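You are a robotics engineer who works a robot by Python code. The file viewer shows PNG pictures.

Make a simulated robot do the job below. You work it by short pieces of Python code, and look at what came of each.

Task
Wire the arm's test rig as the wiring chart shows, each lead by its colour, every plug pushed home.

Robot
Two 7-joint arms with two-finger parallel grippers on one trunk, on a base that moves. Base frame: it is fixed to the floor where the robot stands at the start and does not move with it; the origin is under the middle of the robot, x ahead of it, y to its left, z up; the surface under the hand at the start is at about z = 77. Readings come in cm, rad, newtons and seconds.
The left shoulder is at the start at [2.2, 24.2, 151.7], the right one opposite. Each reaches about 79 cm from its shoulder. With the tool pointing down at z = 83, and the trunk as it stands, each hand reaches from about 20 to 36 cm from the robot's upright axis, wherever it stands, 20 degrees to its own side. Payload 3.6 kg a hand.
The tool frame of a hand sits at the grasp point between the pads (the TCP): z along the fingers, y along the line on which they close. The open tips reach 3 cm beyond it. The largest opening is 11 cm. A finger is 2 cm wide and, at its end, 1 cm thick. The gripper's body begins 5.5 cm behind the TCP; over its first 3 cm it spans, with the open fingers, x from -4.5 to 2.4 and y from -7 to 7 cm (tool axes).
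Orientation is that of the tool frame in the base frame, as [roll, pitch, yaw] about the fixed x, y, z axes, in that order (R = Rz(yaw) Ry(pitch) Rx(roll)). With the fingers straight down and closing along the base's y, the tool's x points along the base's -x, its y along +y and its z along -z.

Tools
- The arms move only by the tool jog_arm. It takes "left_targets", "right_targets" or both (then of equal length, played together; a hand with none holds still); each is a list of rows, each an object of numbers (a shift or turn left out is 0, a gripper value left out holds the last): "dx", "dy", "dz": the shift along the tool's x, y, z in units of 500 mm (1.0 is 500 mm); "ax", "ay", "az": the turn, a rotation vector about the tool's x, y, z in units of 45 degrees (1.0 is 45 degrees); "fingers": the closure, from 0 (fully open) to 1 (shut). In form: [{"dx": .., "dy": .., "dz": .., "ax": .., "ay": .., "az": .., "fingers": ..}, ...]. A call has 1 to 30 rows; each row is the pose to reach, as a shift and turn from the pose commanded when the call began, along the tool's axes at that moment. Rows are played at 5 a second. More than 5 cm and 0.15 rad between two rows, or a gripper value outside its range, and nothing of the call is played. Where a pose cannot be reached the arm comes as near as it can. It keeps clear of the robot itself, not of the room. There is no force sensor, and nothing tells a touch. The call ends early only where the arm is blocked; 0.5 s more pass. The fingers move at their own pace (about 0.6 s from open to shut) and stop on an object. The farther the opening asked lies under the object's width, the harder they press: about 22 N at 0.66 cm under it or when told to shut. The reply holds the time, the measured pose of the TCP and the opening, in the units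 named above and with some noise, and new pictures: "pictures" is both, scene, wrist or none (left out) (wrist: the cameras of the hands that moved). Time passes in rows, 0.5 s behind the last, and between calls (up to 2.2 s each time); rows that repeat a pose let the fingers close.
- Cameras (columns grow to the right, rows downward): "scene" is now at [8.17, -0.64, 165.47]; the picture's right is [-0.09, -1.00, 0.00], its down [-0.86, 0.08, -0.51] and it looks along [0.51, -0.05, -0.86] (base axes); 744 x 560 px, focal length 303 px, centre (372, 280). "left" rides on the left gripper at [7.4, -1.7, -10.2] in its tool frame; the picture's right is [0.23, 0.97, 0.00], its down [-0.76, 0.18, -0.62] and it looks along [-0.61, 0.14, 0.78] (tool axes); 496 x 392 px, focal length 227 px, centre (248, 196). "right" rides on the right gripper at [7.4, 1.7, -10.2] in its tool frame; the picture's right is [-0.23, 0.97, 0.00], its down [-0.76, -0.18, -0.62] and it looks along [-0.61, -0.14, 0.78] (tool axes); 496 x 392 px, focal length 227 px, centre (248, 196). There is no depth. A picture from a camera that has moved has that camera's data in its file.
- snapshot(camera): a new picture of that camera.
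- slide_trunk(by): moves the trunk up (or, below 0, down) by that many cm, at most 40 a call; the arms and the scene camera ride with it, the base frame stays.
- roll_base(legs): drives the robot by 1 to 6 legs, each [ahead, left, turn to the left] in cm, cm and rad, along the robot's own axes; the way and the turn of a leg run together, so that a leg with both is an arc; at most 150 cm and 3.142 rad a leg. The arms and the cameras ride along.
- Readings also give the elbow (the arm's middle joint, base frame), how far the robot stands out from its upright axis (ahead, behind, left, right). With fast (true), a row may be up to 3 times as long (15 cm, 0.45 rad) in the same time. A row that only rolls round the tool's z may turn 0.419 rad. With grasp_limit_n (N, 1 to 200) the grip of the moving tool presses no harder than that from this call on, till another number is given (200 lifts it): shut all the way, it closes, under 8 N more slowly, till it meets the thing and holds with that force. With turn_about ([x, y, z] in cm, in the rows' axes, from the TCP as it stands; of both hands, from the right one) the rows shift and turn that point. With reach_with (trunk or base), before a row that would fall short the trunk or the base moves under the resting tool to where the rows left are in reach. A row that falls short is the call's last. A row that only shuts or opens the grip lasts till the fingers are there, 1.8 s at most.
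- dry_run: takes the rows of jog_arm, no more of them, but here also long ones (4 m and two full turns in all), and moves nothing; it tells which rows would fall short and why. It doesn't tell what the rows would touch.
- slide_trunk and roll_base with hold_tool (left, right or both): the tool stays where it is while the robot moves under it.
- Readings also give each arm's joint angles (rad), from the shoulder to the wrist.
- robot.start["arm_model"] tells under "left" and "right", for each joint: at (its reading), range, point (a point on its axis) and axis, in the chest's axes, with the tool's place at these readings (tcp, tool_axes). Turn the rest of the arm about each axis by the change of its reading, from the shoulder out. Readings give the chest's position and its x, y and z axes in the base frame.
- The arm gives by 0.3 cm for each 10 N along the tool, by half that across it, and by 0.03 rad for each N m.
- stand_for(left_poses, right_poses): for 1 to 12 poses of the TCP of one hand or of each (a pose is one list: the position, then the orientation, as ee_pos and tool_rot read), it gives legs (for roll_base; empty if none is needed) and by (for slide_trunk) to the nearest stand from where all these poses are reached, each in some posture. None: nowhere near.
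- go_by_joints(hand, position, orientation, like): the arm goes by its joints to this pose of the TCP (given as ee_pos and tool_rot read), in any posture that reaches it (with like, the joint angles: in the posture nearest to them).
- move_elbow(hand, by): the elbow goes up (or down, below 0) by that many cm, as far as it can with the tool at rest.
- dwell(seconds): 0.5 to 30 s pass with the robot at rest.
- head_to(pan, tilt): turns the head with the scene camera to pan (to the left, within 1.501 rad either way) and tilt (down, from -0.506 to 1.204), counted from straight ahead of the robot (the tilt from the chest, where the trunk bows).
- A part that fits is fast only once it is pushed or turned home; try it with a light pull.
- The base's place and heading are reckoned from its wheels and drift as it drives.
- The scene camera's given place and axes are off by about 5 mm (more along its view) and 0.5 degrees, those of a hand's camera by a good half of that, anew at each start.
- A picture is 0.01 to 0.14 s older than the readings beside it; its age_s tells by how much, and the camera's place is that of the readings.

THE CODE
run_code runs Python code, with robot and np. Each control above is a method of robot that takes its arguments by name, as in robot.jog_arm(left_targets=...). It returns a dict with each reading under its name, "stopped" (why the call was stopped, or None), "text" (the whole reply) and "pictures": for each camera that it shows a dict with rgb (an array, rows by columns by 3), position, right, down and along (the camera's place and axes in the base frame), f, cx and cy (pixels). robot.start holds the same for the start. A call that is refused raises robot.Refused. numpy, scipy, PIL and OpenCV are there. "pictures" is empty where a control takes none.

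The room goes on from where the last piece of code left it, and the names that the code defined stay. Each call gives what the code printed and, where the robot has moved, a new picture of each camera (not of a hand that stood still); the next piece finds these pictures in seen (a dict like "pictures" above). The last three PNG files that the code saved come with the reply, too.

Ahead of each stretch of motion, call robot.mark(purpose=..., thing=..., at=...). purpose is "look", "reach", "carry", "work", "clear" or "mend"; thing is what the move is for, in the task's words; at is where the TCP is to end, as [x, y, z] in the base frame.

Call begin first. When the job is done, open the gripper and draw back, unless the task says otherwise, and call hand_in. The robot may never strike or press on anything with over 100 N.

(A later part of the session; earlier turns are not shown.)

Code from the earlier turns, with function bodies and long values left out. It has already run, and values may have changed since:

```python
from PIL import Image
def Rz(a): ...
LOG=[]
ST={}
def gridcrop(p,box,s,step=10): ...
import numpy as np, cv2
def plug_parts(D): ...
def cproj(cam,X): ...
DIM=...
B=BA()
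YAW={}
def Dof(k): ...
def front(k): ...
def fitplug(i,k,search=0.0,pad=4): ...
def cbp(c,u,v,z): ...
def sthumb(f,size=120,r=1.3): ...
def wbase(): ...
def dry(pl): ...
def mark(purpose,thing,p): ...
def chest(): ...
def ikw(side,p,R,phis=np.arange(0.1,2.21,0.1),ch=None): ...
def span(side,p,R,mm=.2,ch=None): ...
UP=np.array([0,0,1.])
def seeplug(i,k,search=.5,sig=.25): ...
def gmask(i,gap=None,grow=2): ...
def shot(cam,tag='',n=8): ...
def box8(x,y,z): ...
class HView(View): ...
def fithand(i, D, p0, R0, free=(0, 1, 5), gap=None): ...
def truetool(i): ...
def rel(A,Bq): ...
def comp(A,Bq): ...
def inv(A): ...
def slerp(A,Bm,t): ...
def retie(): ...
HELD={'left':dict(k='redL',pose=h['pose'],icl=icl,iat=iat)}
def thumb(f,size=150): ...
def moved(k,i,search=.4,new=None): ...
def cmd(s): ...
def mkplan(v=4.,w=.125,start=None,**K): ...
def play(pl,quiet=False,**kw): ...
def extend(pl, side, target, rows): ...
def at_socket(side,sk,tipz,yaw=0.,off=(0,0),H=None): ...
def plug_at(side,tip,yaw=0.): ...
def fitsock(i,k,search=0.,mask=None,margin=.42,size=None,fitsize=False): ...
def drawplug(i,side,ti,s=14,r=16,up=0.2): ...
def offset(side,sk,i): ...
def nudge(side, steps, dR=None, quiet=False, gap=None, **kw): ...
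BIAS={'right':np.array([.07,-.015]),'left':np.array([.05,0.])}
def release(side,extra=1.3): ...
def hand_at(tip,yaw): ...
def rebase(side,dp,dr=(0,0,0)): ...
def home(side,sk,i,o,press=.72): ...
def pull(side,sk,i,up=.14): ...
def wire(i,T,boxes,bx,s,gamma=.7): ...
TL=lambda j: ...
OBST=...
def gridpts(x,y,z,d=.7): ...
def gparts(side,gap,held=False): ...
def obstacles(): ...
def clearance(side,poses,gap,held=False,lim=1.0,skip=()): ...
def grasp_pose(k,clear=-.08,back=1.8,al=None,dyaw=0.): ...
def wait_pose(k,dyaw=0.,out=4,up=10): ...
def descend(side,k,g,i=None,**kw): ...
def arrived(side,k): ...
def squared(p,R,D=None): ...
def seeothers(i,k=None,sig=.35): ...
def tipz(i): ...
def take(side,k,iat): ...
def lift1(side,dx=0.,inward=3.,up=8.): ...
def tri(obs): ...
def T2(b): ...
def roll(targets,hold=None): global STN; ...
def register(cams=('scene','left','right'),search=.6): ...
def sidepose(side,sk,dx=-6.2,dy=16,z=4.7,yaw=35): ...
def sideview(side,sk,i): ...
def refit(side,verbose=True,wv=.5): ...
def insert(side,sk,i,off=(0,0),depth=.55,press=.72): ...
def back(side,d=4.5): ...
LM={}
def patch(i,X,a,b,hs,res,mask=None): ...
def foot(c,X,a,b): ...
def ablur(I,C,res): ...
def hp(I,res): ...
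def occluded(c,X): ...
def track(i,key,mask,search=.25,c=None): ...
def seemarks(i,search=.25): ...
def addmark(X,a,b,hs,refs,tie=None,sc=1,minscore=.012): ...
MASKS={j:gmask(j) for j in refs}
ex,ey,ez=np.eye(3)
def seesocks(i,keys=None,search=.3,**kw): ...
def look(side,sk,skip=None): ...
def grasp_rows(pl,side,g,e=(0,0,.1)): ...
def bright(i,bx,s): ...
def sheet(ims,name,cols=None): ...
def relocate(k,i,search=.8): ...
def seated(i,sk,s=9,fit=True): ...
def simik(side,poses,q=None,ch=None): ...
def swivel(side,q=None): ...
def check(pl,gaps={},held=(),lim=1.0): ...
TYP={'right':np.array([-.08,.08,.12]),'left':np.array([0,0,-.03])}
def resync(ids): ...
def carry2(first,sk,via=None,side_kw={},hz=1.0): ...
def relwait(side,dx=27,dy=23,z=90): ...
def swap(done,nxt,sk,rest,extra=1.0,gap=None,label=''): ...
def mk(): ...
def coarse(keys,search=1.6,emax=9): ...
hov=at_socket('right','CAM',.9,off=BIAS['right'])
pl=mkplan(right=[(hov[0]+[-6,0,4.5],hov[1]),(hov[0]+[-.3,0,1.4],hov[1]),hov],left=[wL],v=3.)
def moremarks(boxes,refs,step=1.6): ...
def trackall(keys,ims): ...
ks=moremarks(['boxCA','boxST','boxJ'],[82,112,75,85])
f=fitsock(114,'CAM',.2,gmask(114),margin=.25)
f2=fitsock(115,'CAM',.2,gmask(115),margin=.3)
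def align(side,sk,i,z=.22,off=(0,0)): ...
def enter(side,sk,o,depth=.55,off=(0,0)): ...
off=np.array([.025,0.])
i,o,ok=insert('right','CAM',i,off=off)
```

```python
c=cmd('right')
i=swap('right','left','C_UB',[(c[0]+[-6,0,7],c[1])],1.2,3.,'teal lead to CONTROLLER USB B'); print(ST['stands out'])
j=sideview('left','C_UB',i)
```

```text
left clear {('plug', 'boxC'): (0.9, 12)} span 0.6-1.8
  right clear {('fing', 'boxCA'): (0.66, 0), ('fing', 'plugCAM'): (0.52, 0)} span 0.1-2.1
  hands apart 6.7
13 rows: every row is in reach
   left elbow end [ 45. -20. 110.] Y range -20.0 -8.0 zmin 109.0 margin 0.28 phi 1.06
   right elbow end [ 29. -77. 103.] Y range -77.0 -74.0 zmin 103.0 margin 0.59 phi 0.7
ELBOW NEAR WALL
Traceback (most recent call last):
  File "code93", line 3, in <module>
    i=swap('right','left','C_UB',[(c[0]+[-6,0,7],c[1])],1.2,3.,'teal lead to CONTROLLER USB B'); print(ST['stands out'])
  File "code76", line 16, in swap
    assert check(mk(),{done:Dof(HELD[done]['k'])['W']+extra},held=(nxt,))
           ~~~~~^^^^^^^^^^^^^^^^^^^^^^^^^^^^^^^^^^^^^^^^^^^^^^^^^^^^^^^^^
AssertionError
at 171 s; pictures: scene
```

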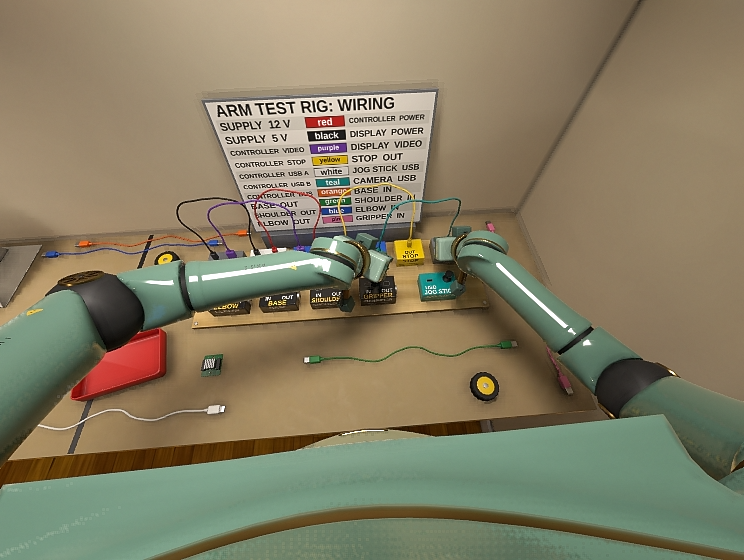

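```python
print(tri([(114,90,166),(82,35,175),(112,113,156),(96,80,162)]))
i=swap('right','left','C_UB',[(c[0]+[-3.8,0,6],c[1])],1.2,3.,'teal lead to CONTROLLER USB B'); print(ST['stands out'])
j=sideview('left','C_UB',i)
```

```text
[ 65.622 -56.637  88.441]
  left clear {('plug', 'boxC'): (0.9, 12)} span 0.6-1.8
  right clear {('fing', 'boxCA'): (0.63, 0), ('fing', 'plugCAM'): (0.52, 0)} span 0.1-2.1
  hands apart 6.8
13 rows: every row is in reach
   left elbow end [ 45. -20. 110.] Y range -20.0 -8.0 zmin 109.0 margin 0.28 phi 1.06
   right elbow end [ 31. -76. 103.] Y range -76.0 -74.0 zmin 103.0 margin 0.7 phi 0.69
gap 2.7
left at [ 72.88 -43.71  87.24] err [-0.05  0.02  0.14] [ 0.005 -0.001 -0.001] gap 1.51 q [ 0.91 -0.12 -1.43  0.95  0.4  -1.26  1.74] elb [ 45. -20. 110.] t 175.2
right at [ 69.09 -61.14  91.44] err [-0.17  0.09  0.27] [-0.001  0.004 -0.002] gap 3.02 q [ 0.28  0.51 -0.52  1.83  0.44 -1.28  1.03] elb [ 31. -76. 103.] t 175.2
120 tip-socket [0.093 0.005 0.915] axis [0.    0.005] yaw -0.001 n 3 27 res [0.07 0.22] cmd-true [ 0.043  0.011 -0.035]
[57.9, 30.9, 30.1, 45.7]
side n 14 px per cm in X [-11.7   9.7] now [0.093 0.005 0.915]
at 175 s; pictures: scene, right, left, a.png
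```

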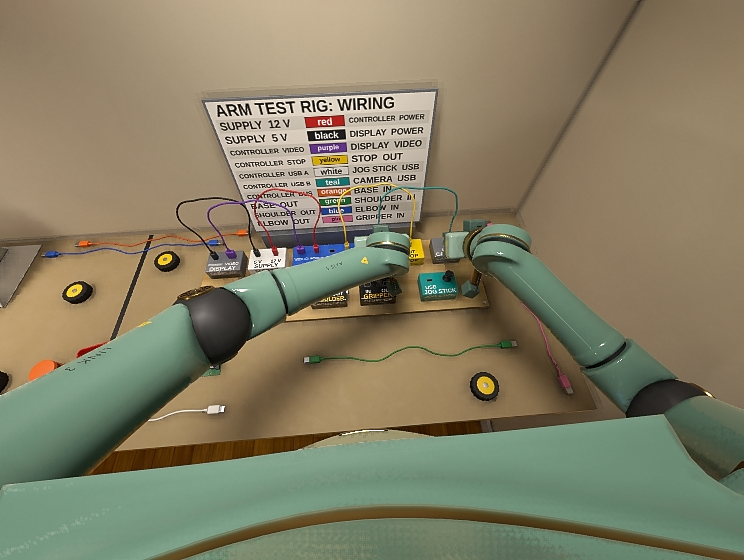

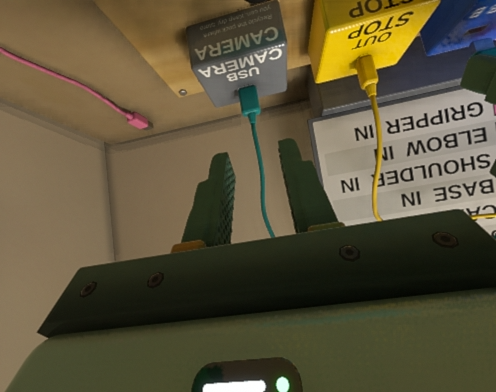

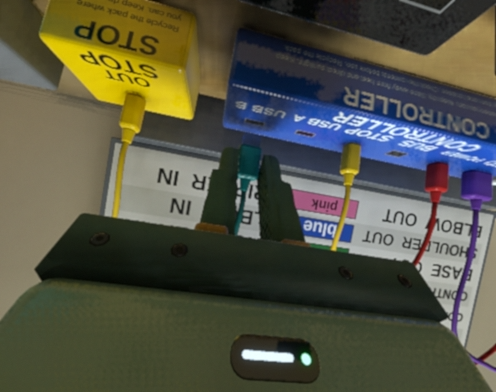

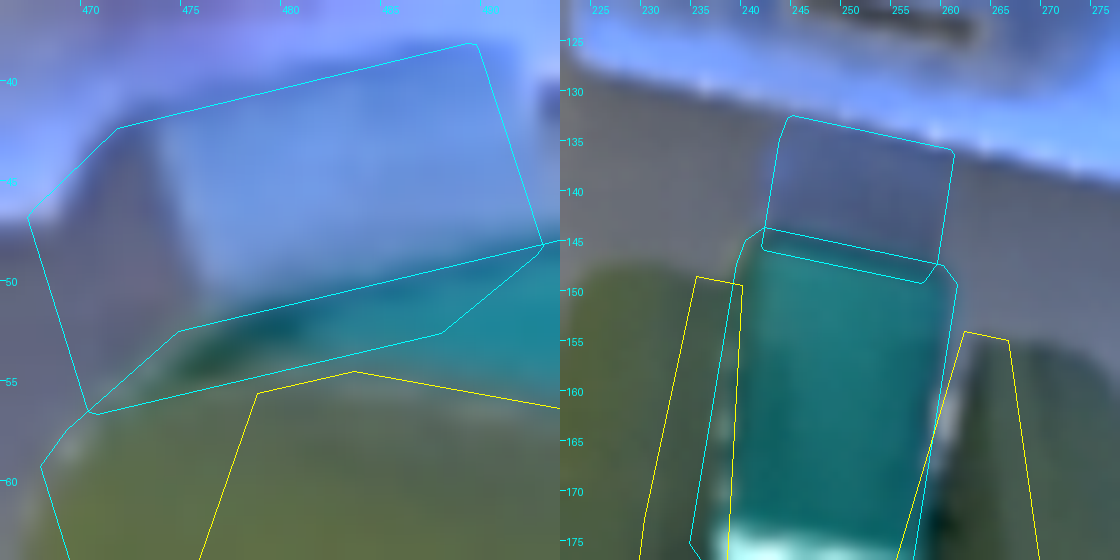

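```python
mark('work','teal lead into CONTROLLER USB B',at_socket('left','C_UB',-.86)[0])
off=np.array([.035,0.]); i=align('left','C_UB',i,off=off)
i,o,ok=insert('left','C_UB',i,off=off)
zt=B['zt'][0]; print([cbp(B.cam(j_),u,v,zt).round(1) for j_,u,v in[(114,90,166),(121,104,143),(121,0,103),(112,113,156),(121,240,118)]])
```

```text
122 tip-socket [0.118 0.068 0.121] axis [-0.     0.005] yaw -0.001 n 3 25 res [0.07 0.2 ] cmd-true [ 0.096 -0.052  0.064]
123 tip-socket [ 0.175 -0.008 -0.259] axis [0.004 0.004] yaw -0.002 n 3 23 res [0.07 0.18] cmd-true [ 0.176 -0.055 -0.218]
124 tip-socket [ 0.205  0.006 -0.908] axis [0.007 0.006] yaw -0.001 n 3 23 res [0.06 0.18] cmd-true [ 0.278 -0.056 -0.571]
125 tip-socket [ 0.195  0.006 -0.915] axis [-0.004  0.002] yaw -0.003 n 3 22 res [0.08 0.2 ] cmd-true [ 0.041 -0.075  0.184]
HOME
[array([ 87.6, -85. ,  77.1]), array([ 87.4, -85.4,  77.1]), array([ 74.6, -86. ,  77.1]), array([119.3, -94. ,  77.1]), array([ 89.7, -64. ,  77.1])]
at 179 s; pictures: scene, left, a.png
```

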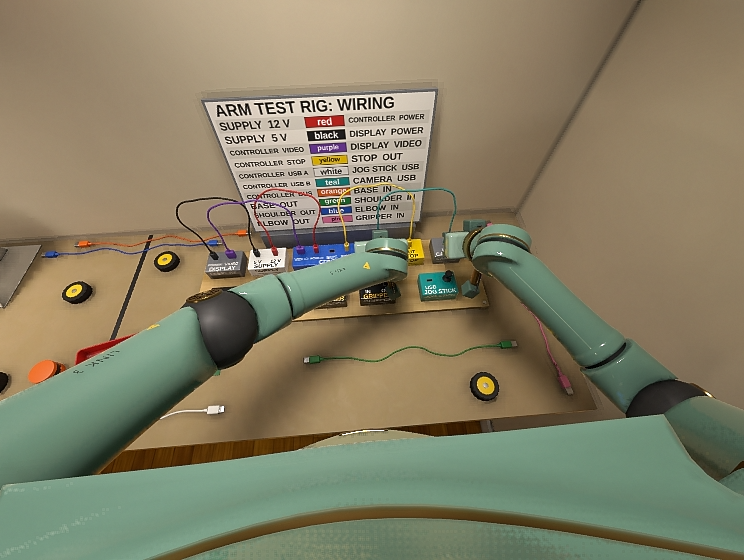

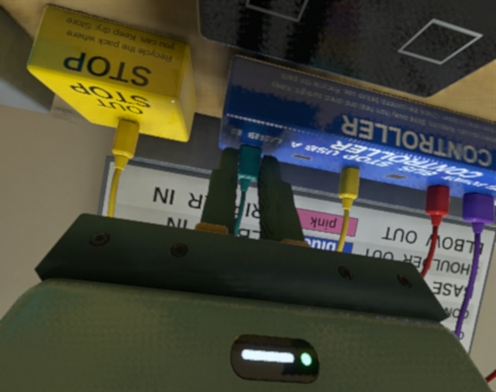

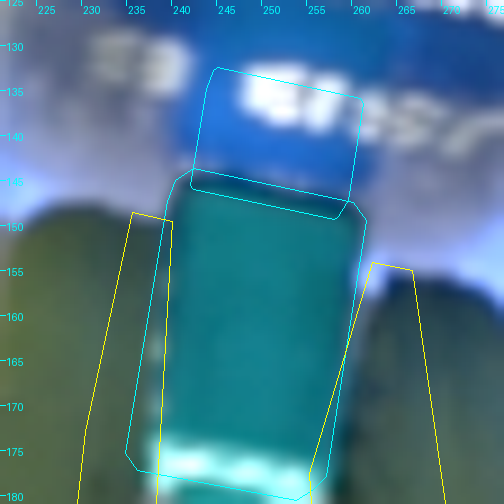

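```python
DIM['usb'].update(T=.87); retie()
wL=relwait('left',30,23,91)
def mk():
    pl=mkplan(left=[back('left'),wL]); pl['left']['gaps'][6:]=[3.]*(len(pl['left']['gaps'])-6); return pl
assert check(mk(),{'left':2.7})
mark('clear','teal lead in CONTROLLER USB B',wL[0]); release('left',1.2); play(mk())
mark('reach','white lead',[41,33,80]); roll([(10.8,-35,0),(10.8,13.5,0)])
j,out=coarse(['greenL','whiteR','whiteL','blueL','orangeL','blueR','orangeR']); sheet([thumb(f,200) for f in out],'a.png')
```

```text
left clear {('fing', 'plugC_UB'): (0.5, 0)} span 1.0-2.0
  hands apart 6.6
18 rows: every row is in reach
   left elbow end [ 41.   7. 116.] Y range -20.0 7.0 zmin 108.0 margin 0.27 phi 1.49
gap 2.69
left at [ 47.64 -14.96  91.21] err [0.02 0.12 0.21] [-0.001 -0.    -0.005] gap 2.99 q [ 1.08  0.83 -1.69  2.17  1.57 -2.    0.51] elb [ 41.   7. 117.] t 183.8
legs [[-6.79, 3.1, -0.01], [-0.0, 48.5, 0.0]] base [10.744 13.88   0.   ] t 188.0
greenL [ 1.6  -0.05] 0.32 12.1 [43 52 38]
whiteR [ 0.08 -0.46] -0.03 5.0 [180 171 157]
whiteL [ 0.34 -0.23] 0.0 6.5 [241 231 218]
blueL [ 0.3  -0.61] -0.02 5.7 [ 78  99 159]
orangeL [ 0.29 -0.55] 0.0 8.3 [194  85  32]
blueR [ 0.1  -0.49] -0.01 7.8 [ 72  96 161]
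orangeR [0.08 0.9 ] -0.05 11.3 [209 122  79]
at 188 s; pictures: scene, right, left, a.png
```

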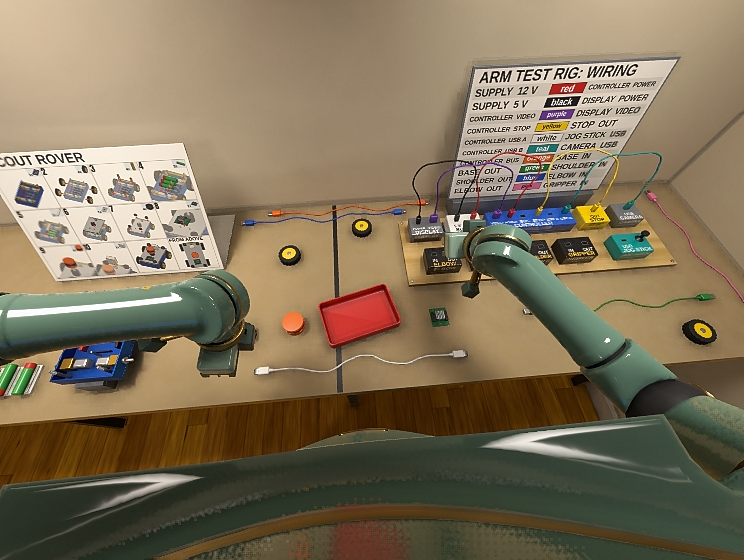

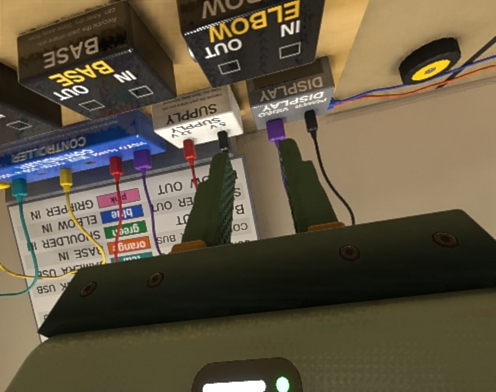

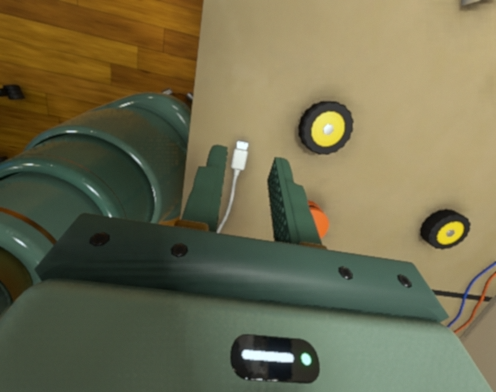

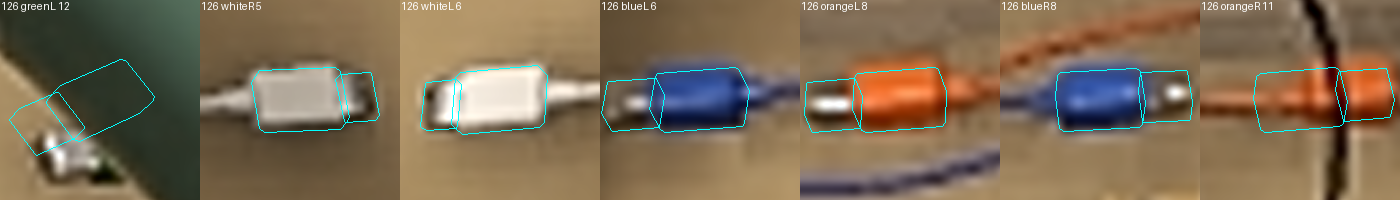

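```python
for f in out:
    if f['k'] in('whiteR','whiteL','blueL','orangeL','blueR'): B.obs[(j,f['k'])]=(*f['uv'],.35)
B.solve(it=4,cov=False); ids=register(('left','right'),.4); f=seeplug(ids[0],'whiteL',.3); B.solve(it=2,cov=False); resync(ids); YAW['whiteL']=f['x'][2]
gL=grasp_pose('whiteL',clear=-.15,back=1.72); YAW['whiteR']=-1.585; gR=grasp_pose('whiteR',clear=-.15,back=1.72); wR=wait_pose('whiteR')
pl=mkplan(left=[(gL[0]+5.5*UP,gL[1]),(gL[0]+2*UP,gL[1])],right=[wR],dl=4); print(check(pl),clearance('left',[gL],3,lim=2))
l1=lift1('left')
dry(mkplan(right=[wR,(gR[0]+5*UP,gR[1]),gR]))
```

```text
BA obs 1551 median px 0.057 bad []
st [-0.577 -0.434  0.155] [0.064 0.091 0.001] base [10.549 13.926  0.006] [(127, 0, np.float64(0.0)), (128, 21, np.float64(0.03))]
127 whiteL fit-pred [ 0.07 -0.13] yaw 1.56 e 3.7
BA obs 1573 median px 0.057 bad []
  left clear {} span 1.3-2.0
  right clear {} span 0.9-2.0
  hands apart 16.2
17 rows: every row is in reach
   left elbow end [ 39.  44. 111.] Y range 44.0 59.0 zmin 111.0 margin 0.34 phi 1.58
   right elbow end [ 27. -30. 108.] Y range -31.0 -25.0 zmin 103.0 margin 0.37 phi 1.09
True {('body', 'tray'): (1.56, 0), ('body', 'cap'): (1.08, 0), ('fing', 'table'): (-0.12, 0)}
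22 rows: every row is in reach
at 188 s; pictures: scene
```

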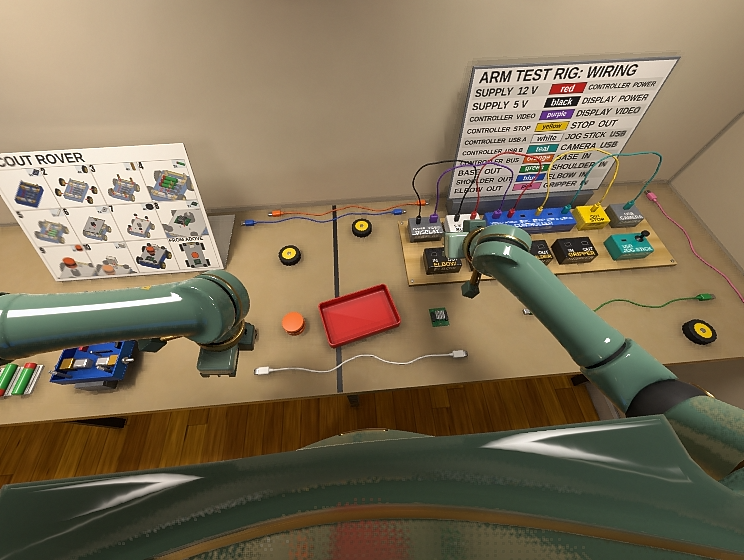

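```python
def grasp_plan(side,k,g,gap,other=None,via=(),**kw):
    W={side:list(via)+[(g[0]+5*UP,g[1]),(g[0]+.6*UP,g[1])],'g'+side[0]:gap}
    if other: W['left' if side=='right' else 'right']=other
    return grasp_rows(mkplan(**W,**kw),side,g,TYP[side])
gL=grasp_pose('whiteL',clear=-.17,back=1.72,dyaw=-.05)
pl=grasp_plan('left','whiteL',gL,None,[wR],dl=4); assert check(pl)
mark('reach','white lead, left plug',gL[0]); play(pl)
iat=arrived('left','whiteL'); im=take('left','whiteL',iat); assert 1.3<ST['left_finger_gap']<1.8
pl=mkplan(left=lift1('left',1,2.5,9),right=[(gR[0]+5*UP,gR[1]),(gR[0]+2*UP,gR[1])],dr=4,v=3.); assert check(pl,held=('left',))
mark('reach','white lead, right plug',gR[0]); play(pl)
ir=shot('right'); seeothers(ir,'whiteR'); seesocks(ir); B.solve(it=3,cov=False); f=fitplug(ir,'whiteR',.8); print(f['x'],B['whiteR'],YAW['whiteR'],f['e'])
sheet([im,thumb(f,400)],'a.png')
```

```text
left clear {('fing', 'table'): (-0.11, 18)} span 0.1-1.9
  right clear {} span 0.9-2.0
  hands apart 16.6
19 rows: every row is in reach
   left elbow end [ 38.  44. 109.] Y range 44.0 59.0 zmin 109.0 margin 0.34 phi 1.54
   right elbow end [ 27. -30. 108.] Y range -31.0 -25.0 zmin 103.0 margin 0.37 phi 1.09
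left at [40.95 33.16 79.79] err [0.06 0.1  0.03] [ 0.004 -0.001  0.002] gap 2.99 q [ 0.96  0.26 -1.99  1.5   1.66 -2.32  0.81] elb [ 38.  44. 109.] t 192.7
right at [40.78 -9.13 89.96] err [-0.01  0.28  0.15] [ 0.003  0.001 -0.001] gap 3.02 q [ 0.53  0.77 -1.08  2.15  1.56 -2.4   0.5 ] elb [ 28. -30. 109.] t 192.7
129 whiteL fit-pred [ 0.01 -0.14] yaw 1.577 e 9.6
tip over table -0.057 true-cmd [0.05 0.17 0.05] plug in tool [ 0.43 -0.11  3.67]
left gap 1.5 t 193.3
left whiteL tipz -0.057 -0.075 fit [ 0.006 -0.015 -0.008] e 7.7 y 0.04 skew 0.008 depth -2.322 axial 3.02
  left clear {('fing', 'table'): (0.6, 0), ('plug', 'table'): (0.62, 0)} span 0.1-2.0
  right clear {} span 1.3-2.0
  hands apart 7.9
12 rows: every row is in reach
   left elbow end [ 37.  54. 114.] Y range 44.0 54.0 zmin 110.0 margin 0.38 phi 1.44
   right elbow end [ 33. -18. 105.] Y range -30.0 -18.0 zmin 105.0 margin -0.01 phi 1.14
left at [41.85 30.67 88.76] err [-0.04  0.07  0.  ] [ 0.001  0.001 -0.001] gap 1.5 q [ 1.04  0.63 -1.8   2.14  1.27 -2.02  1.51] elb [ 37.  54. 114.] t 196.2
right at [40.84 -5.29 82.04] err [-0.    0.21  0.3 ] [0.003 0.002 0.003] gap 3.02 q [ 0.95  0.31 -1.9   1.58  1.79 -2.47  0.96] elb [ 38. -17. 110.] t 196.2
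BA obs 1574 median px 0.057 bad []
[40.897 -7.731 -1.584] [40.821 -7.494 77.498] -1.585 8.677534410611312
at 196 s; pictures: scene, right, left, a.png
```

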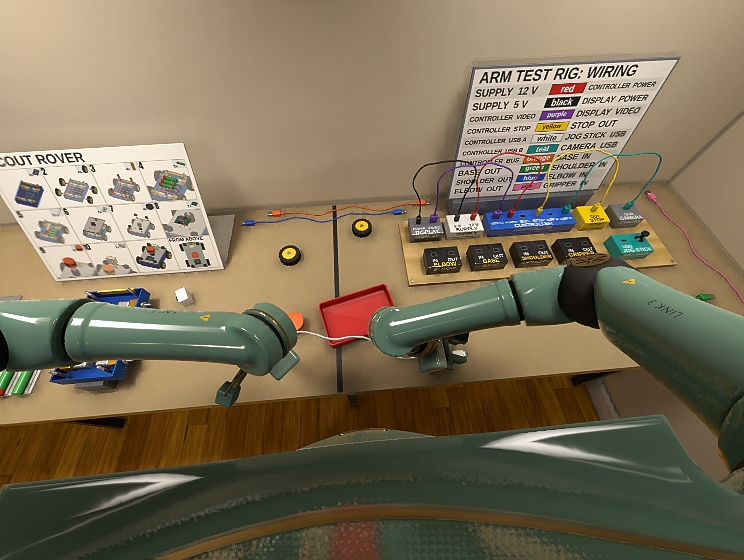

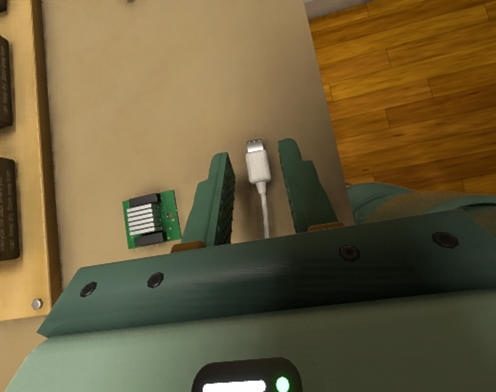

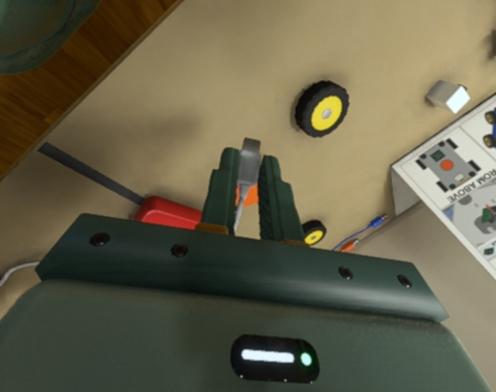

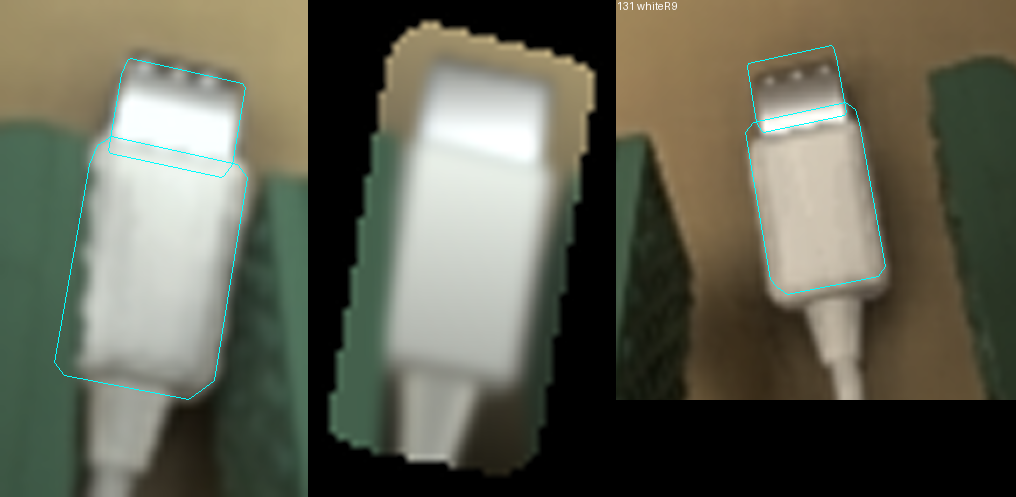

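```python
import inspect
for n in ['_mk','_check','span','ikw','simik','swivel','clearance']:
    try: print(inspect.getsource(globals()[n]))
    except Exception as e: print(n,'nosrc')
Image.fromarray(B.im[ir]['rgb'].astype(np.uint8)).resize((992,784),Image.BICUBIC).save('a.png')
D=Dof('whiteR'); c=B.cam(ir); k='whiteR'
u,v=cproj(c,B[k]).astype(int); r=40; s=10; bx=(u-r,v-r,u+r,v+r)
im=np.array(gridcrop(c['rgb'].astype(np.uint8),bx,s,10))
for V,_ in plug_parts(D): cv2.polylines(im,[cv2.convexHull(np.round((cproj(c,V@Rz(YAW[k]).T+front(k))-bx[:2])*s-.5).astype(np.int32))],True,(0,255,255),1)
Image.fromarray(im).save('b.png')
```

```text
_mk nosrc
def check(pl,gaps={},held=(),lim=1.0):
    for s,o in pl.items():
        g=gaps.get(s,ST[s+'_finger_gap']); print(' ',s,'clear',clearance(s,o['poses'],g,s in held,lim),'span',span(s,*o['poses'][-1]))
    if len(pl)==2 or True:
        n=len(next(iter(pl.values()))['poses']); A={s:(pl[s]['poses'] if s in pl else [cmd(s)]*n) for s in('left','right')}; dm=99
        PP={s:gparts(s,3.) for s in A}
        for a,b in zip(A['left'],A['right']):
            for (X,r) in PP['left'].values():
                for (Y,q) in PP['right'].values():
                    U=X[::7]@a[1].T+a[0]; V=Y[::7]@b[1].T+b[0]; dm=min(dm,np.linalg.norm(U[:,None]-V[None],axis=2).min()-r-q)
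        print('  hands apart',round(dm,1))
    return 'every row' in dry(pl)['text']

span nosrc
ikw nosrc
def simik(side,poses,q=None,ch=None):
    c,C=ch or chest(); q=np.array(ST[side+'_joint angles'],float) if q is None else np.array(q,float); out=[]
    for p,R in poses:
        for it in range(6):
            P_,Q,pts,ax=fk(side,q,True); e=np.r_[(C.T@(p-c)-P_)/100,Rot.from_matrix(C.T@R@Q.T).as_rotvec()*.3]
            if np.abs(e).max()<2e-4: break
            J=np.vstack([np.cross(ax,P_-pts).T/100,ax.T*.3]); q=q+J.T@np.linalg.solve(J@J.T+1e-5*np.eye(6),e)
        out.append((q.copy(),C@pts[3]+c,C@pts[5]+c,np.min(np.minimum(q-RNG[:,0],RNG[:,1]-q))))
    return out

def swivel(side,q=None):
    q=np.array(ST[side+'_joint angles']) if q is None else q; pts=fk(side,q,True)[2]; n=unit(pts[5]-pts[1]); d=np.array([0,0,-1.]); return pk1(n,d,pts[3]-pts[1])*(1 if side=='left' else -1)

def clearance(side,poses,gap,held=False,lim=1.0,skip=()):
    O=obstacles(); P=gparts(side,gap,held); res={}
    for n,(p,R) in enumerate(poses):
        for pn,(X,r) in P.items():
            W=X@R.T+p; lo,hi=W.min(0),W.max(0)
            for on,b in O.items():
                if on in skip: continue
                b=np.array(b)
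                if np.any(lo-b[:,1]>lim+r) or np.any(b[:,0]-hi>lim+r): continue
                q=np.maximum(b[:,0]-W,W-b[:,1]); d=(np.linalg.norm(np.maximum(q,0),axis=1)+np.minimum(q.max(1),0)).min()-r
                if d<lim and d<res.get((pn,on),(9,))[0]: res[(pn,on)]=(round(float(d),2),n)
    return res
at 196 s; pictures: a.png, b.png
```

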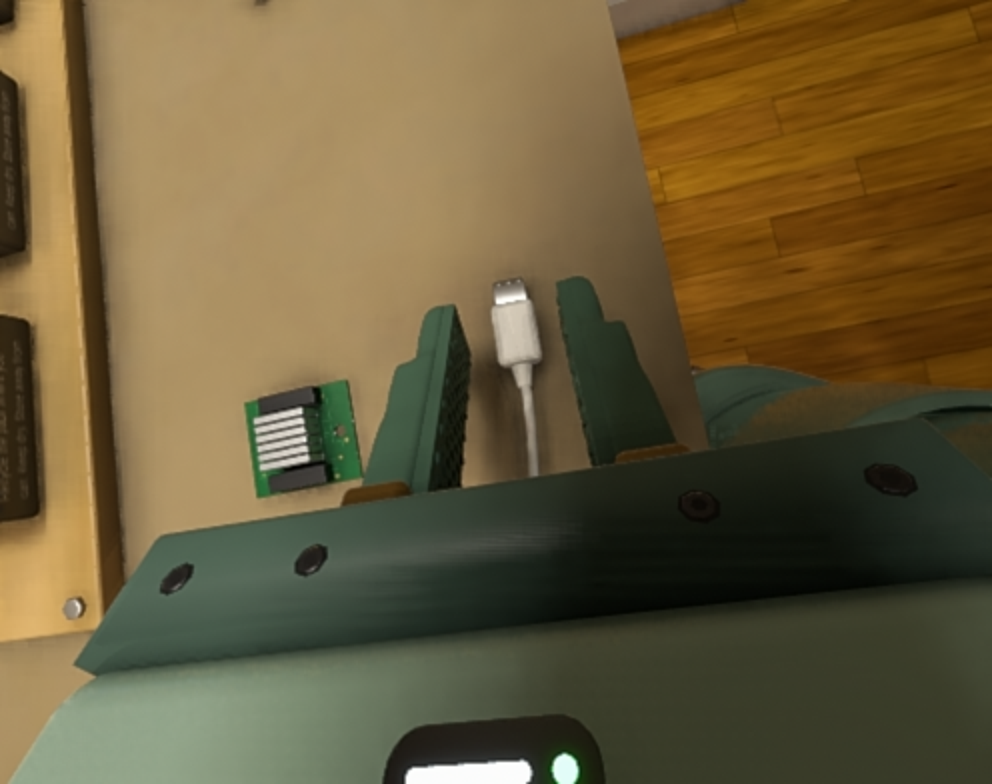

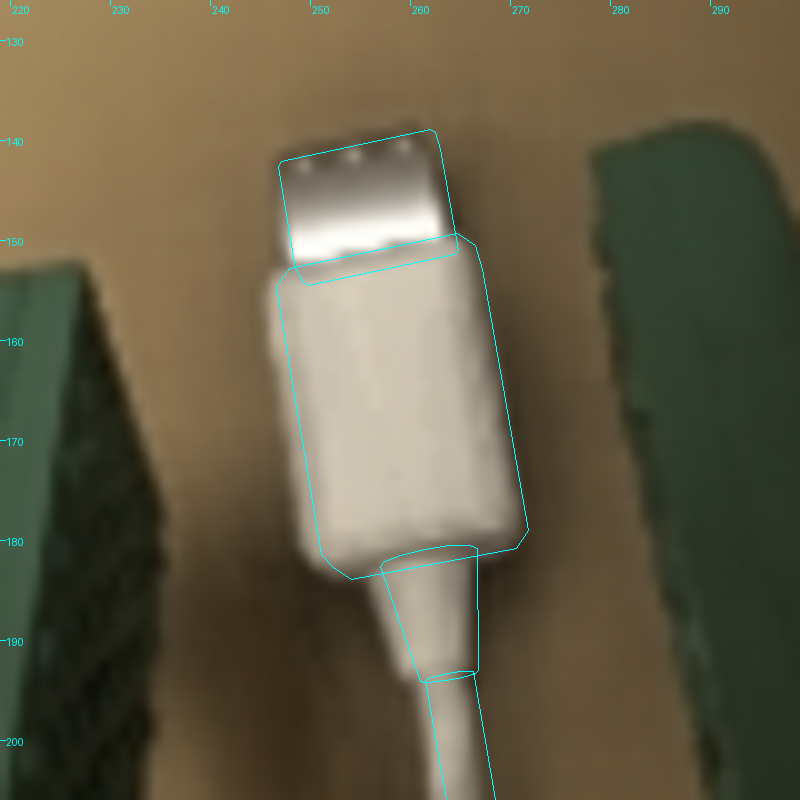

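```python
k='whiteR'; c=B.cam(ir); uv=cproj(c,B[k])+[-.9,.25]; B.obs[(ir,k)]=(*uv,.25); B.solve(it=3,cov=False,verbose=False); print(B[k])
gR=grasp_pose(k,clear=-.17,back=1.8); print(gR[0],cmd('right')[0])
mark('reach','white lead, second plug',gR[0])
iat=descend('right',k,gR,ir)
def ovl(i,k,r=40,s=10,yaw=None,p=None):
    c=B.cam(i); D=Dof(k); p0=B[k] if p is None else p; yaw=YAW[k] if yaw is None else yaw
    u,v=cproj(c,p0).astype(int); bx=(u-r,v-r,u+r,v+r)
    im=np.array(gridcrop(c['rgb'].astype(np.uint8),bx,s,10))
    for V,_ in plug_parts(D): cv2.polylines(im,[cv2.convexHull(np.round((cproj(c,V@Rz(yaw).T+p0+Rz(yaw)[:,0]*D['L']/2)-bx[:2])*s-.5).astype(np.int32))],True,(0,255,255),1)
    return Image.fromarray(im)
ovl(iat,k).save('a.png'); print(B[k],YAW[k])
```

```text
[40.825 -7.493 77.497]
[40.854 -5.419 79.719] [40.828 -5.499 81.743]
132 whiteR fit-pred [ 0.01 -0.1 ] yaw -1.587 e 8.8
tip over table -0.1 true-cmd [0.08 0.44 0.34] plug in tool [0.88 0.11 4.1 ]
[40.824 -7.498 77.501] -1.5866423189618148
at 197 s; pictures: scene, right, a.png
```

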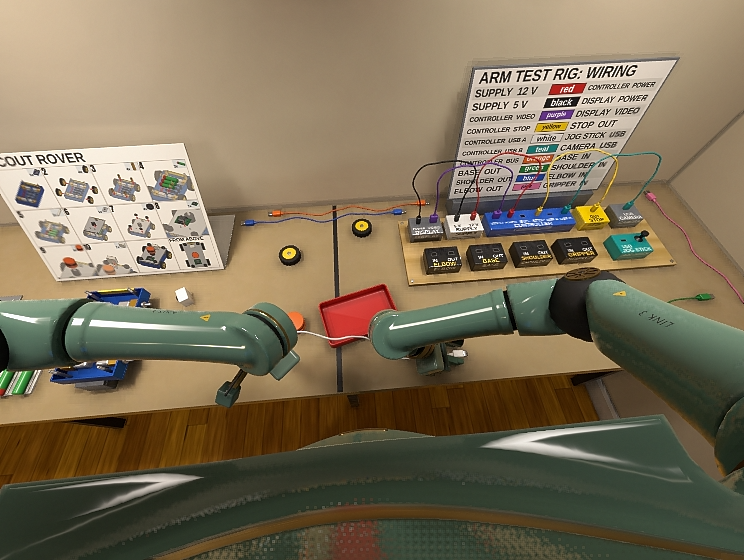

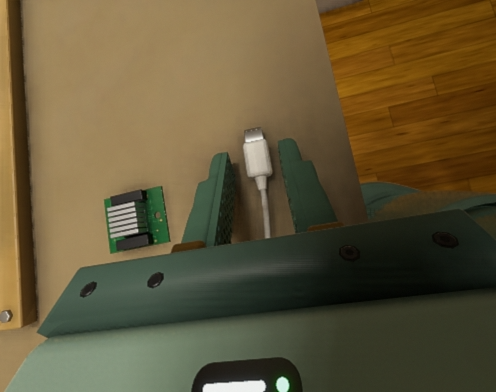

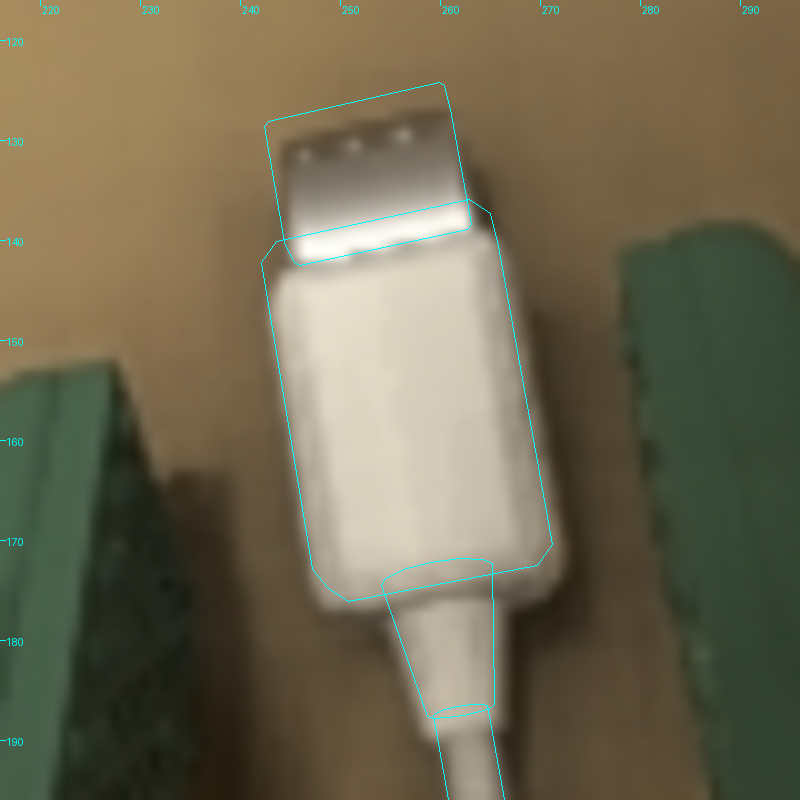

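```python
k='whiteR'; c=B.cam(iat); uv=cproj(c,B[k])+[.5,2.3]; B.obs[(iat,k)]=(*uv,.2); B.solve(it=3,cov=False,verbose=False)
p,R=truetool(iat); print('tip',tipz(iat),'true-cmd',(p-cmd('right')[0]).round(2),'plug in tool',(R.T@(front(k)-p)).round(2),'res',B.e[(iat,k)])
ovl(iat,k).save('a.png')
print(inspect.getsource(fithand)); print(HELD['left']['pose'],HELD['left']['fit']['y'])
```

```text
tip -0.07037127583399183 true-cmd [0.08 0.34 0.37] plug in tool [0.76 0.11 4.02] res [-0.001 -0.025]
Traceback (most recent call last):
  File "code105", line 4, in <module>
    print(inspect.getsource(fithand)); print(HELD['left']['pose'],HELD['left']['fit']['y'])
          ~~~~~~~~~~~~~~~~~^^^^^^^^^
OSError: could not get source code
at 197 s; pictures: a.png
```

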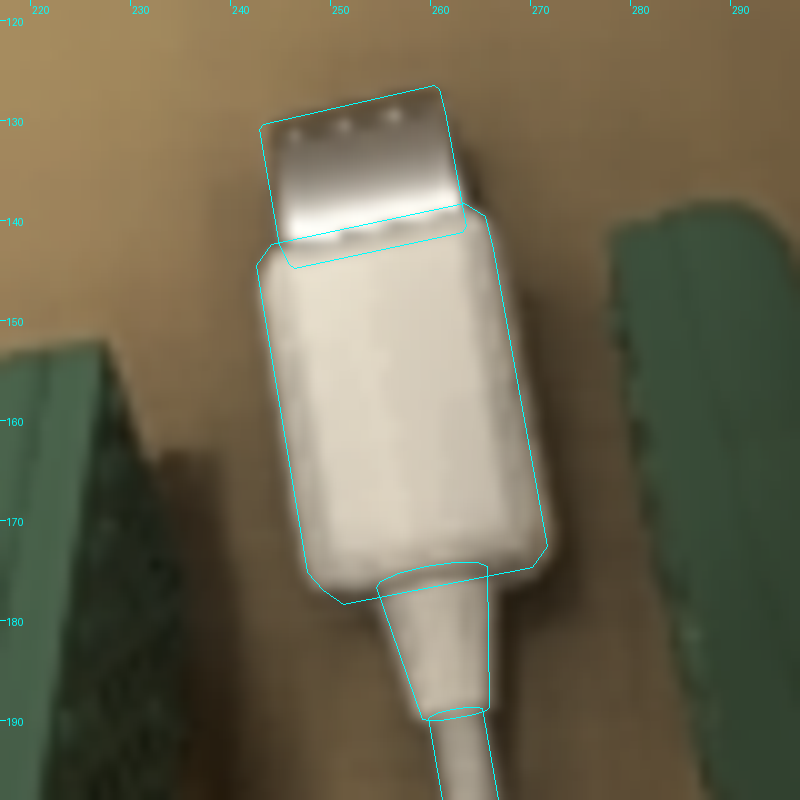

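```python
im=take('right','whiteR',iat)
print(HELD['right']['pose'][0],HELD['left']['pose'][0])
icl=HELD['right']['icl']
sheet([drawplug(icl,'right',icl,10,40,-.6),drawplug(HELD['left']['icl'],'left',HELD['left']['icl'],10,40,-.6)],'a.png')
```

```text
right gap 1.51 t 198.0
right whiteR tipz -0.07 -0.066 fit [-0.047 -0.007 -0.002] e 8.5 y 0.007 skew 0.002 depth -2.333 axial 3.353
[0.704 0.    4.023] [0.478 0.025 3.779]
at 198 s; pictures: scene, right, a.png
```

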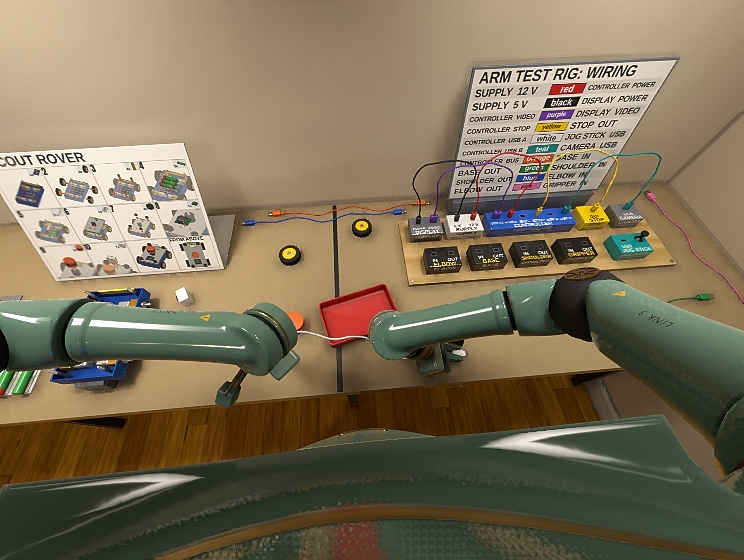

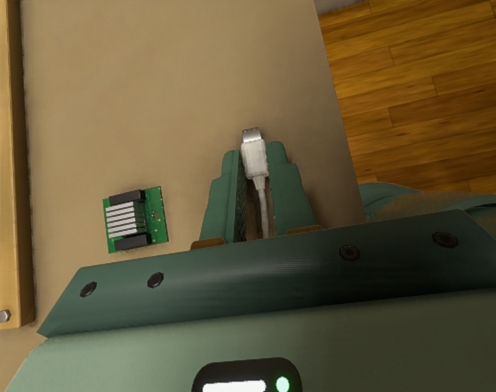

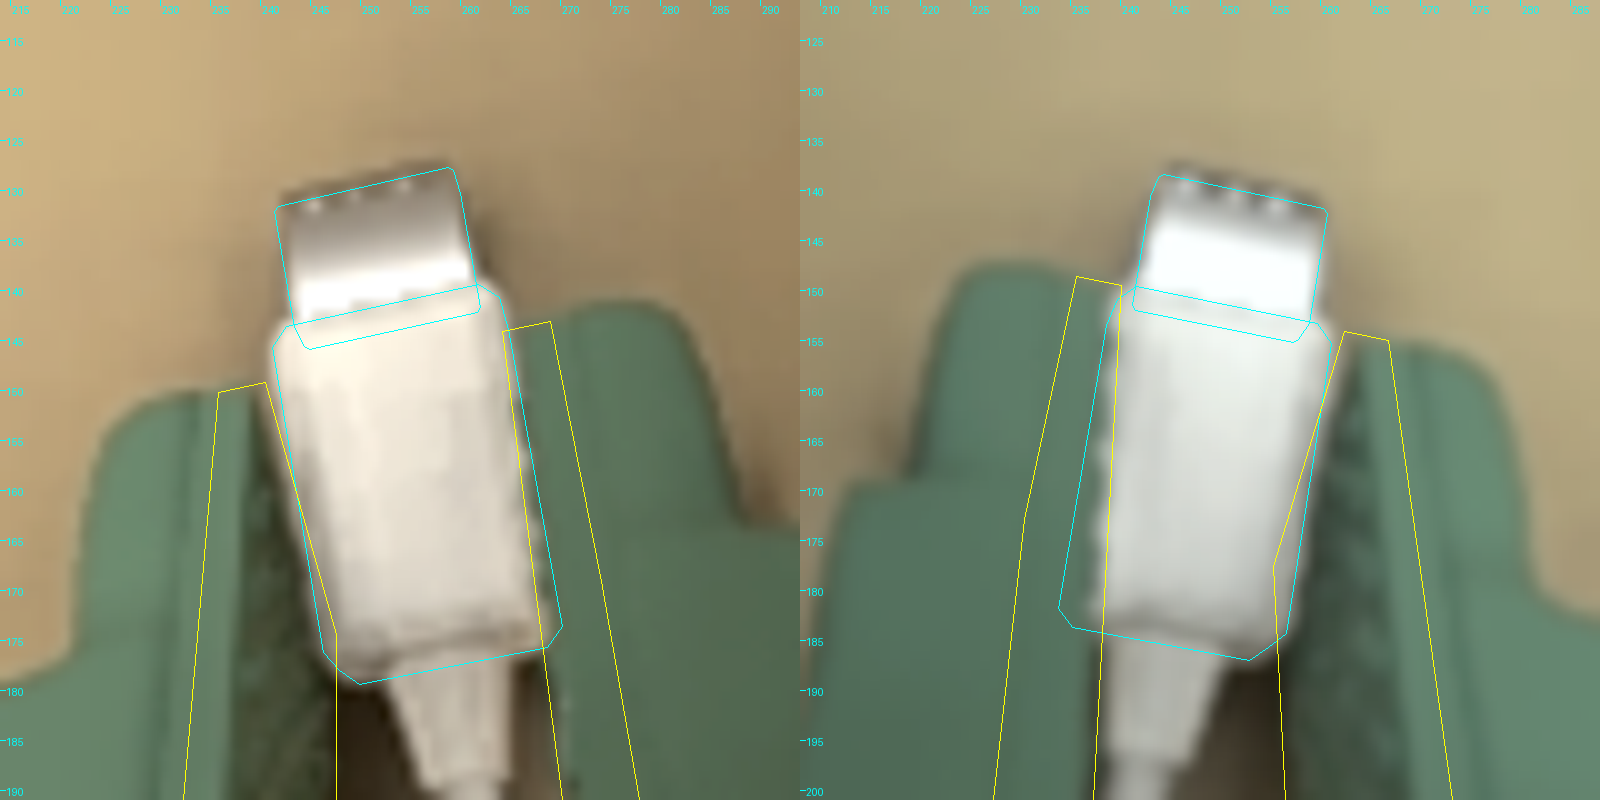

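```python
def chest_at(X,Y,h=0.,ch=None):
    c,C=ch or chest(); b=wbase(); Q=Rz(h-b[2]); return np.r_[X,Y,0]+Q@(c-np.r_[b[:2],0]),Q@C
print(chest(),wbase(),swivel('left'),swivel('right'))
tL=at_socket('left','C_UA',-1.5); tR=at_socket('right','JOG',-1.5)
for X,Y in [(16,-31),(17,-31.3),(17.6,-31.3),(18.5,-31.3),(17,-33),(17,-35)]:
    ch=chest_at(X,Y); print(X,Y,span('left',*tL,ch=ch),span('right',*tR,ch=ch))
print(ikw('right',*tR,ch=chest_at(17.6,-31.3))[:2])
```

```text
(array([ 13.082,  13.867, 129.76 ]), array([[ 0.998, -0.004,  0.066],
       [ 0.004,  1.   ,  0.001],
       [-0.066, -0.   ,  0.998]])) [10.497 13.96   0.006] 1.4577652034321753 1.4419564498966424
16 -31 - 0.1-2.1
17 -31.3 - 0.1-2.1
17.6 -31.3 - 0.1-2.1
18.5 -31.3 - 0.1-2.1
17 -33 - 0.1-2.1
17 -35 0.6-1.8 0.1-2.1
[(np.float64(0.1), np.float64(0.4788921172624415), array([-0.087,  0.077, -0.082,  1.817,  0.251, -1.03 ,  0.402]), array([ 20.232, -57.764,  98.456])), (np.float64(0.2), np.float64(0.5543678530985837), array([-0.078,  0.153, -0.149,  1.817,  0.243, -1.033,  0.508]), array([ 20.514, -59.916,  98.666]))]
at 198 s; pictures: none, as the robot has not moved
```

```python
print({k:v for k,v in ST.items() if 'joint' not in k})
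for X,Y,h in [(17,-34,0),(17.6,-34,0),(17.6,-35,0),(17.6,-36,0),(17,-31.3,-.1),(17,-31.3,-.2),(17,-31.3,-.3),(17,-33,-.15)]:
    ch=chest_at(X,Y,h); s=ikw('right',*tR,ch=ch); print(X,Y,h,span('left',*tL,ch=ch),span('right',*tR,ch=ch),[(round(float(a[0]),1),round(float(a[3][1]),1)) for a in s][::3])
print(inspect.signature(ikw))
for l in LOG[-14:]: print(l.get('time'),np.round(l.get('base_pose',l.get('base',[0])),2),np.round(l['right_elbow'],0))
```

```text
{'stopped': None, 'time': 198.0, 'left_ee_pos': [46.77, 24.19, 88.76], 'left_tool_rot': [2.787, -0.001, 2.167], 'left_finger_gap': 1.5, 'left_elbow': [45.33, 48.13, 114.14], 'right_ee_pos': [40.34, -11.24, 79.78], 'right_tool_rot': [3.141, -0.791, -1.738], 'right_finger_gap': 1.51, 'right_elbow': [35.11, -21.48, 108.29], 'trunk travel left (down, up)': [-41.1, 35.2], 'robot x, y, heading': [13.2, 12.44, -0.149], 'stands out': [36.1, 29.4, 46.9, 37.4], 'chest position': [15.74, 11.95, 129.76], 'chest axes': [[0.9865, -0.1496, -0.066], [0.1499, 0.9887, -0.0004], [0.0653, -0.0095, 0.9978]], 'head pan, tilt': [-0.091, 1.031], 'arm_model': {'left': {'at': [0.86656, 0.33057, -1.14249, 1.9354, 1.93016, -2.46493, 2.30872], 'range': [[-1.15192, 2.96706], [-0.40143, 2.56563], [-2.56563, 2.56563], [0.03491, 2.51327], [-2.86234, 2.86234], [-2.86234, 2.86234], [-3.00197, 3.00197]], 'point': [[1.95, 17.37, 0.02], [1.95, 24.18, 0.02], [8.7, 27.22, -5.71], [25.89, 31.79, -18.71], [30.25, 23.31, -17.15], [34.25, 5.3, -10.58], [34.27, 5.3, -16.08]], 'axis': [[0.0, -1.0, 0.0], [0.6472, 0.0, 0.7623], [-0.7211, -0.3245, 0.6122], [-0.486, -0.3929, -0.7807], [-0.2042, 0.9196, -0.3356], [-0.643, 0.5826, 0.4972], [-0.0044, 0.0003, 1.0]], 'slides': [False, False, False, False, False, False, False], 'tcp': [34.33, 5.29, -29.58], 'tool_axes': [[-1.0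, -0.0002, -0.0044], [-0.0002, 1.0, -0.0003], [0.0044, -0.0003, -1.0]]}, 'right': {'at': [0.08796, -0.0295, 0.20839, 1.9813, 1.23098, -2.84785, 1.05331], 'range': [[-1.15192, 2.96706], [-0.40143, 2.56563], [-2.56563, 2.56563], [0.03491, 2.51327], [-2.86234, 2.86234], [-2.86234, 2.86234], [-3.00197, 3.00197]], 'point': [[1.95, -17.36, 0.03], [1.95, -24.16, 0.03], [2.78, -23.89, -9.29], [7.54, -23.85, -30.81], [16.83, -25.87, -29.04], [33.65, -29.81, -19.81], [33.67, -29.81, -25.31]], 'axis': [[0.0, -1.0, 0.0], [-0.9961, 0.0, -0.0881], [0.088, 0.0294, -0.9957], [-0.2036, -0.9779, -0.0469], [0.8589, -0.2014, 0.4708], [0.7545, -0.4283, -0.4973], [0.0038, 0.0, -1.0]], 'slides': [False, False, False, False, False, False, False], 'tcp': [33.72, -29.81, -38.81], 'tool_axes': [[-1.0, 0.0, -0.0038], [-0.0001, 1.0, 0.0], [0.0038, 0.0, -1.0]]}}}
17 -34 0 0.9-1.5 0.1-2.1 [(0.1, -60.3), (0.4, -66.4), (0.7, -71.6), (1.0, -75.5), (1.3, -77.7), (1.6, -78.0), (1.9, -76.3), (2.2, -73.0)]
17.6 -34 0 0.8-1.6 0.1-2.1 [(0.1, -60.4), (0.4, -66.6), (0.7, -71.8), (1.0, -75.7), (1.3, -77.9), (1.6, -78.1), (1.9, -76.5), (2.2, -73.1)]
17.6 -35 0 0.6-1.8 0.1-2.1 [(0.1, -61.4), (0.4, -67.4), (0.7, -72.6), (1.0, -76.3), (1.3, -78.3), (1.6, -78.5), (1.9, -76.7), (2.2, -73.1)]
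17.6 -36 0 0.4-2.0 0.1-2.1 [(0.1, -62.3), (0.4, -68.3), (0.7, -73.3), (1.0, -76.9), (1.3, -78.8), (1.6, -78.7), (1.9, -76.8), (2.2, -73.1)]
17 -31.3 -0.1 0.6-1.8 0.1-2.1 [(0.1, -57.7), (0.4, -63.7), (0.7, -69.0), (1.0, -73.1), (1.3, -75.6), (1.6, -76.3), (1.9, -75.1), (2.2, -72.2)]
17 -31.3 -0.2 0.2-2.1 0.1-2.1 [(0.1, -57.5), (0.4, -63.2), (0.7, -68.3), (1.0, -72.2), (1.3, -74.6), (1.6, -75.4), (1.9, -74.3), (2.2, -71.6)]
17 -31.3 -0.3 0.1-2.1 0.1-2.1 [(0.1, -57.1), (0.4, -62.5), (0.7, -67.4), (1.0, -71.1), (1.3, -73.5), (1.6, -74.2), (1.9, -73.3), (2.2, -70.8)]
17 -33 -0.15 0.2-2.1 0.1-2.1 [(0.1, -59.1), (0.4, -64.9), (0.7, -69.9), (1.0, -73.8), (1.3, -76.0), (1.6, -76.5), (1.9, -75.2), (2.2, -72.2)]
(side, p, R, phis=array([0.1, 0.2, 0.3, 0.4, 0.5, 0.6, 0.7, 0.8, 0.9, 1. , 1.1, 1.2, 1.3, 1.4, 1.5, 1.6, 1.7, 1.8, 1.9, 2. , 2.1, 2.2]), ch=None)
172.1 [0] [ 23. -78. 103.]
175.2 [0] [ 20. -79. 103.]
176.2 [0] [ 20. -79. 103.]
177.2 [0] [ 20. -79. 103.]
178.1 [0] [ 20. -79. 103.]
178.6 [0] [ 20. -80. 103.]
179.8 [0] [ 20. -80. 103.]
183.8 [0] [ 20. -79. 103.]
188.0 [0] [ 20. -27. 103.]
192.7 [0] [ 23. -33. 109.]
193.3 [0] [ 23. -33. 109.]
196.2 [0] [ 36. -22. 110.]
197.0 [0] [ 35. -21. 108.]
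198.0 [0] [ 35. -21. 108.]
at 198 s; pictures: none, as the robot has not moved
```

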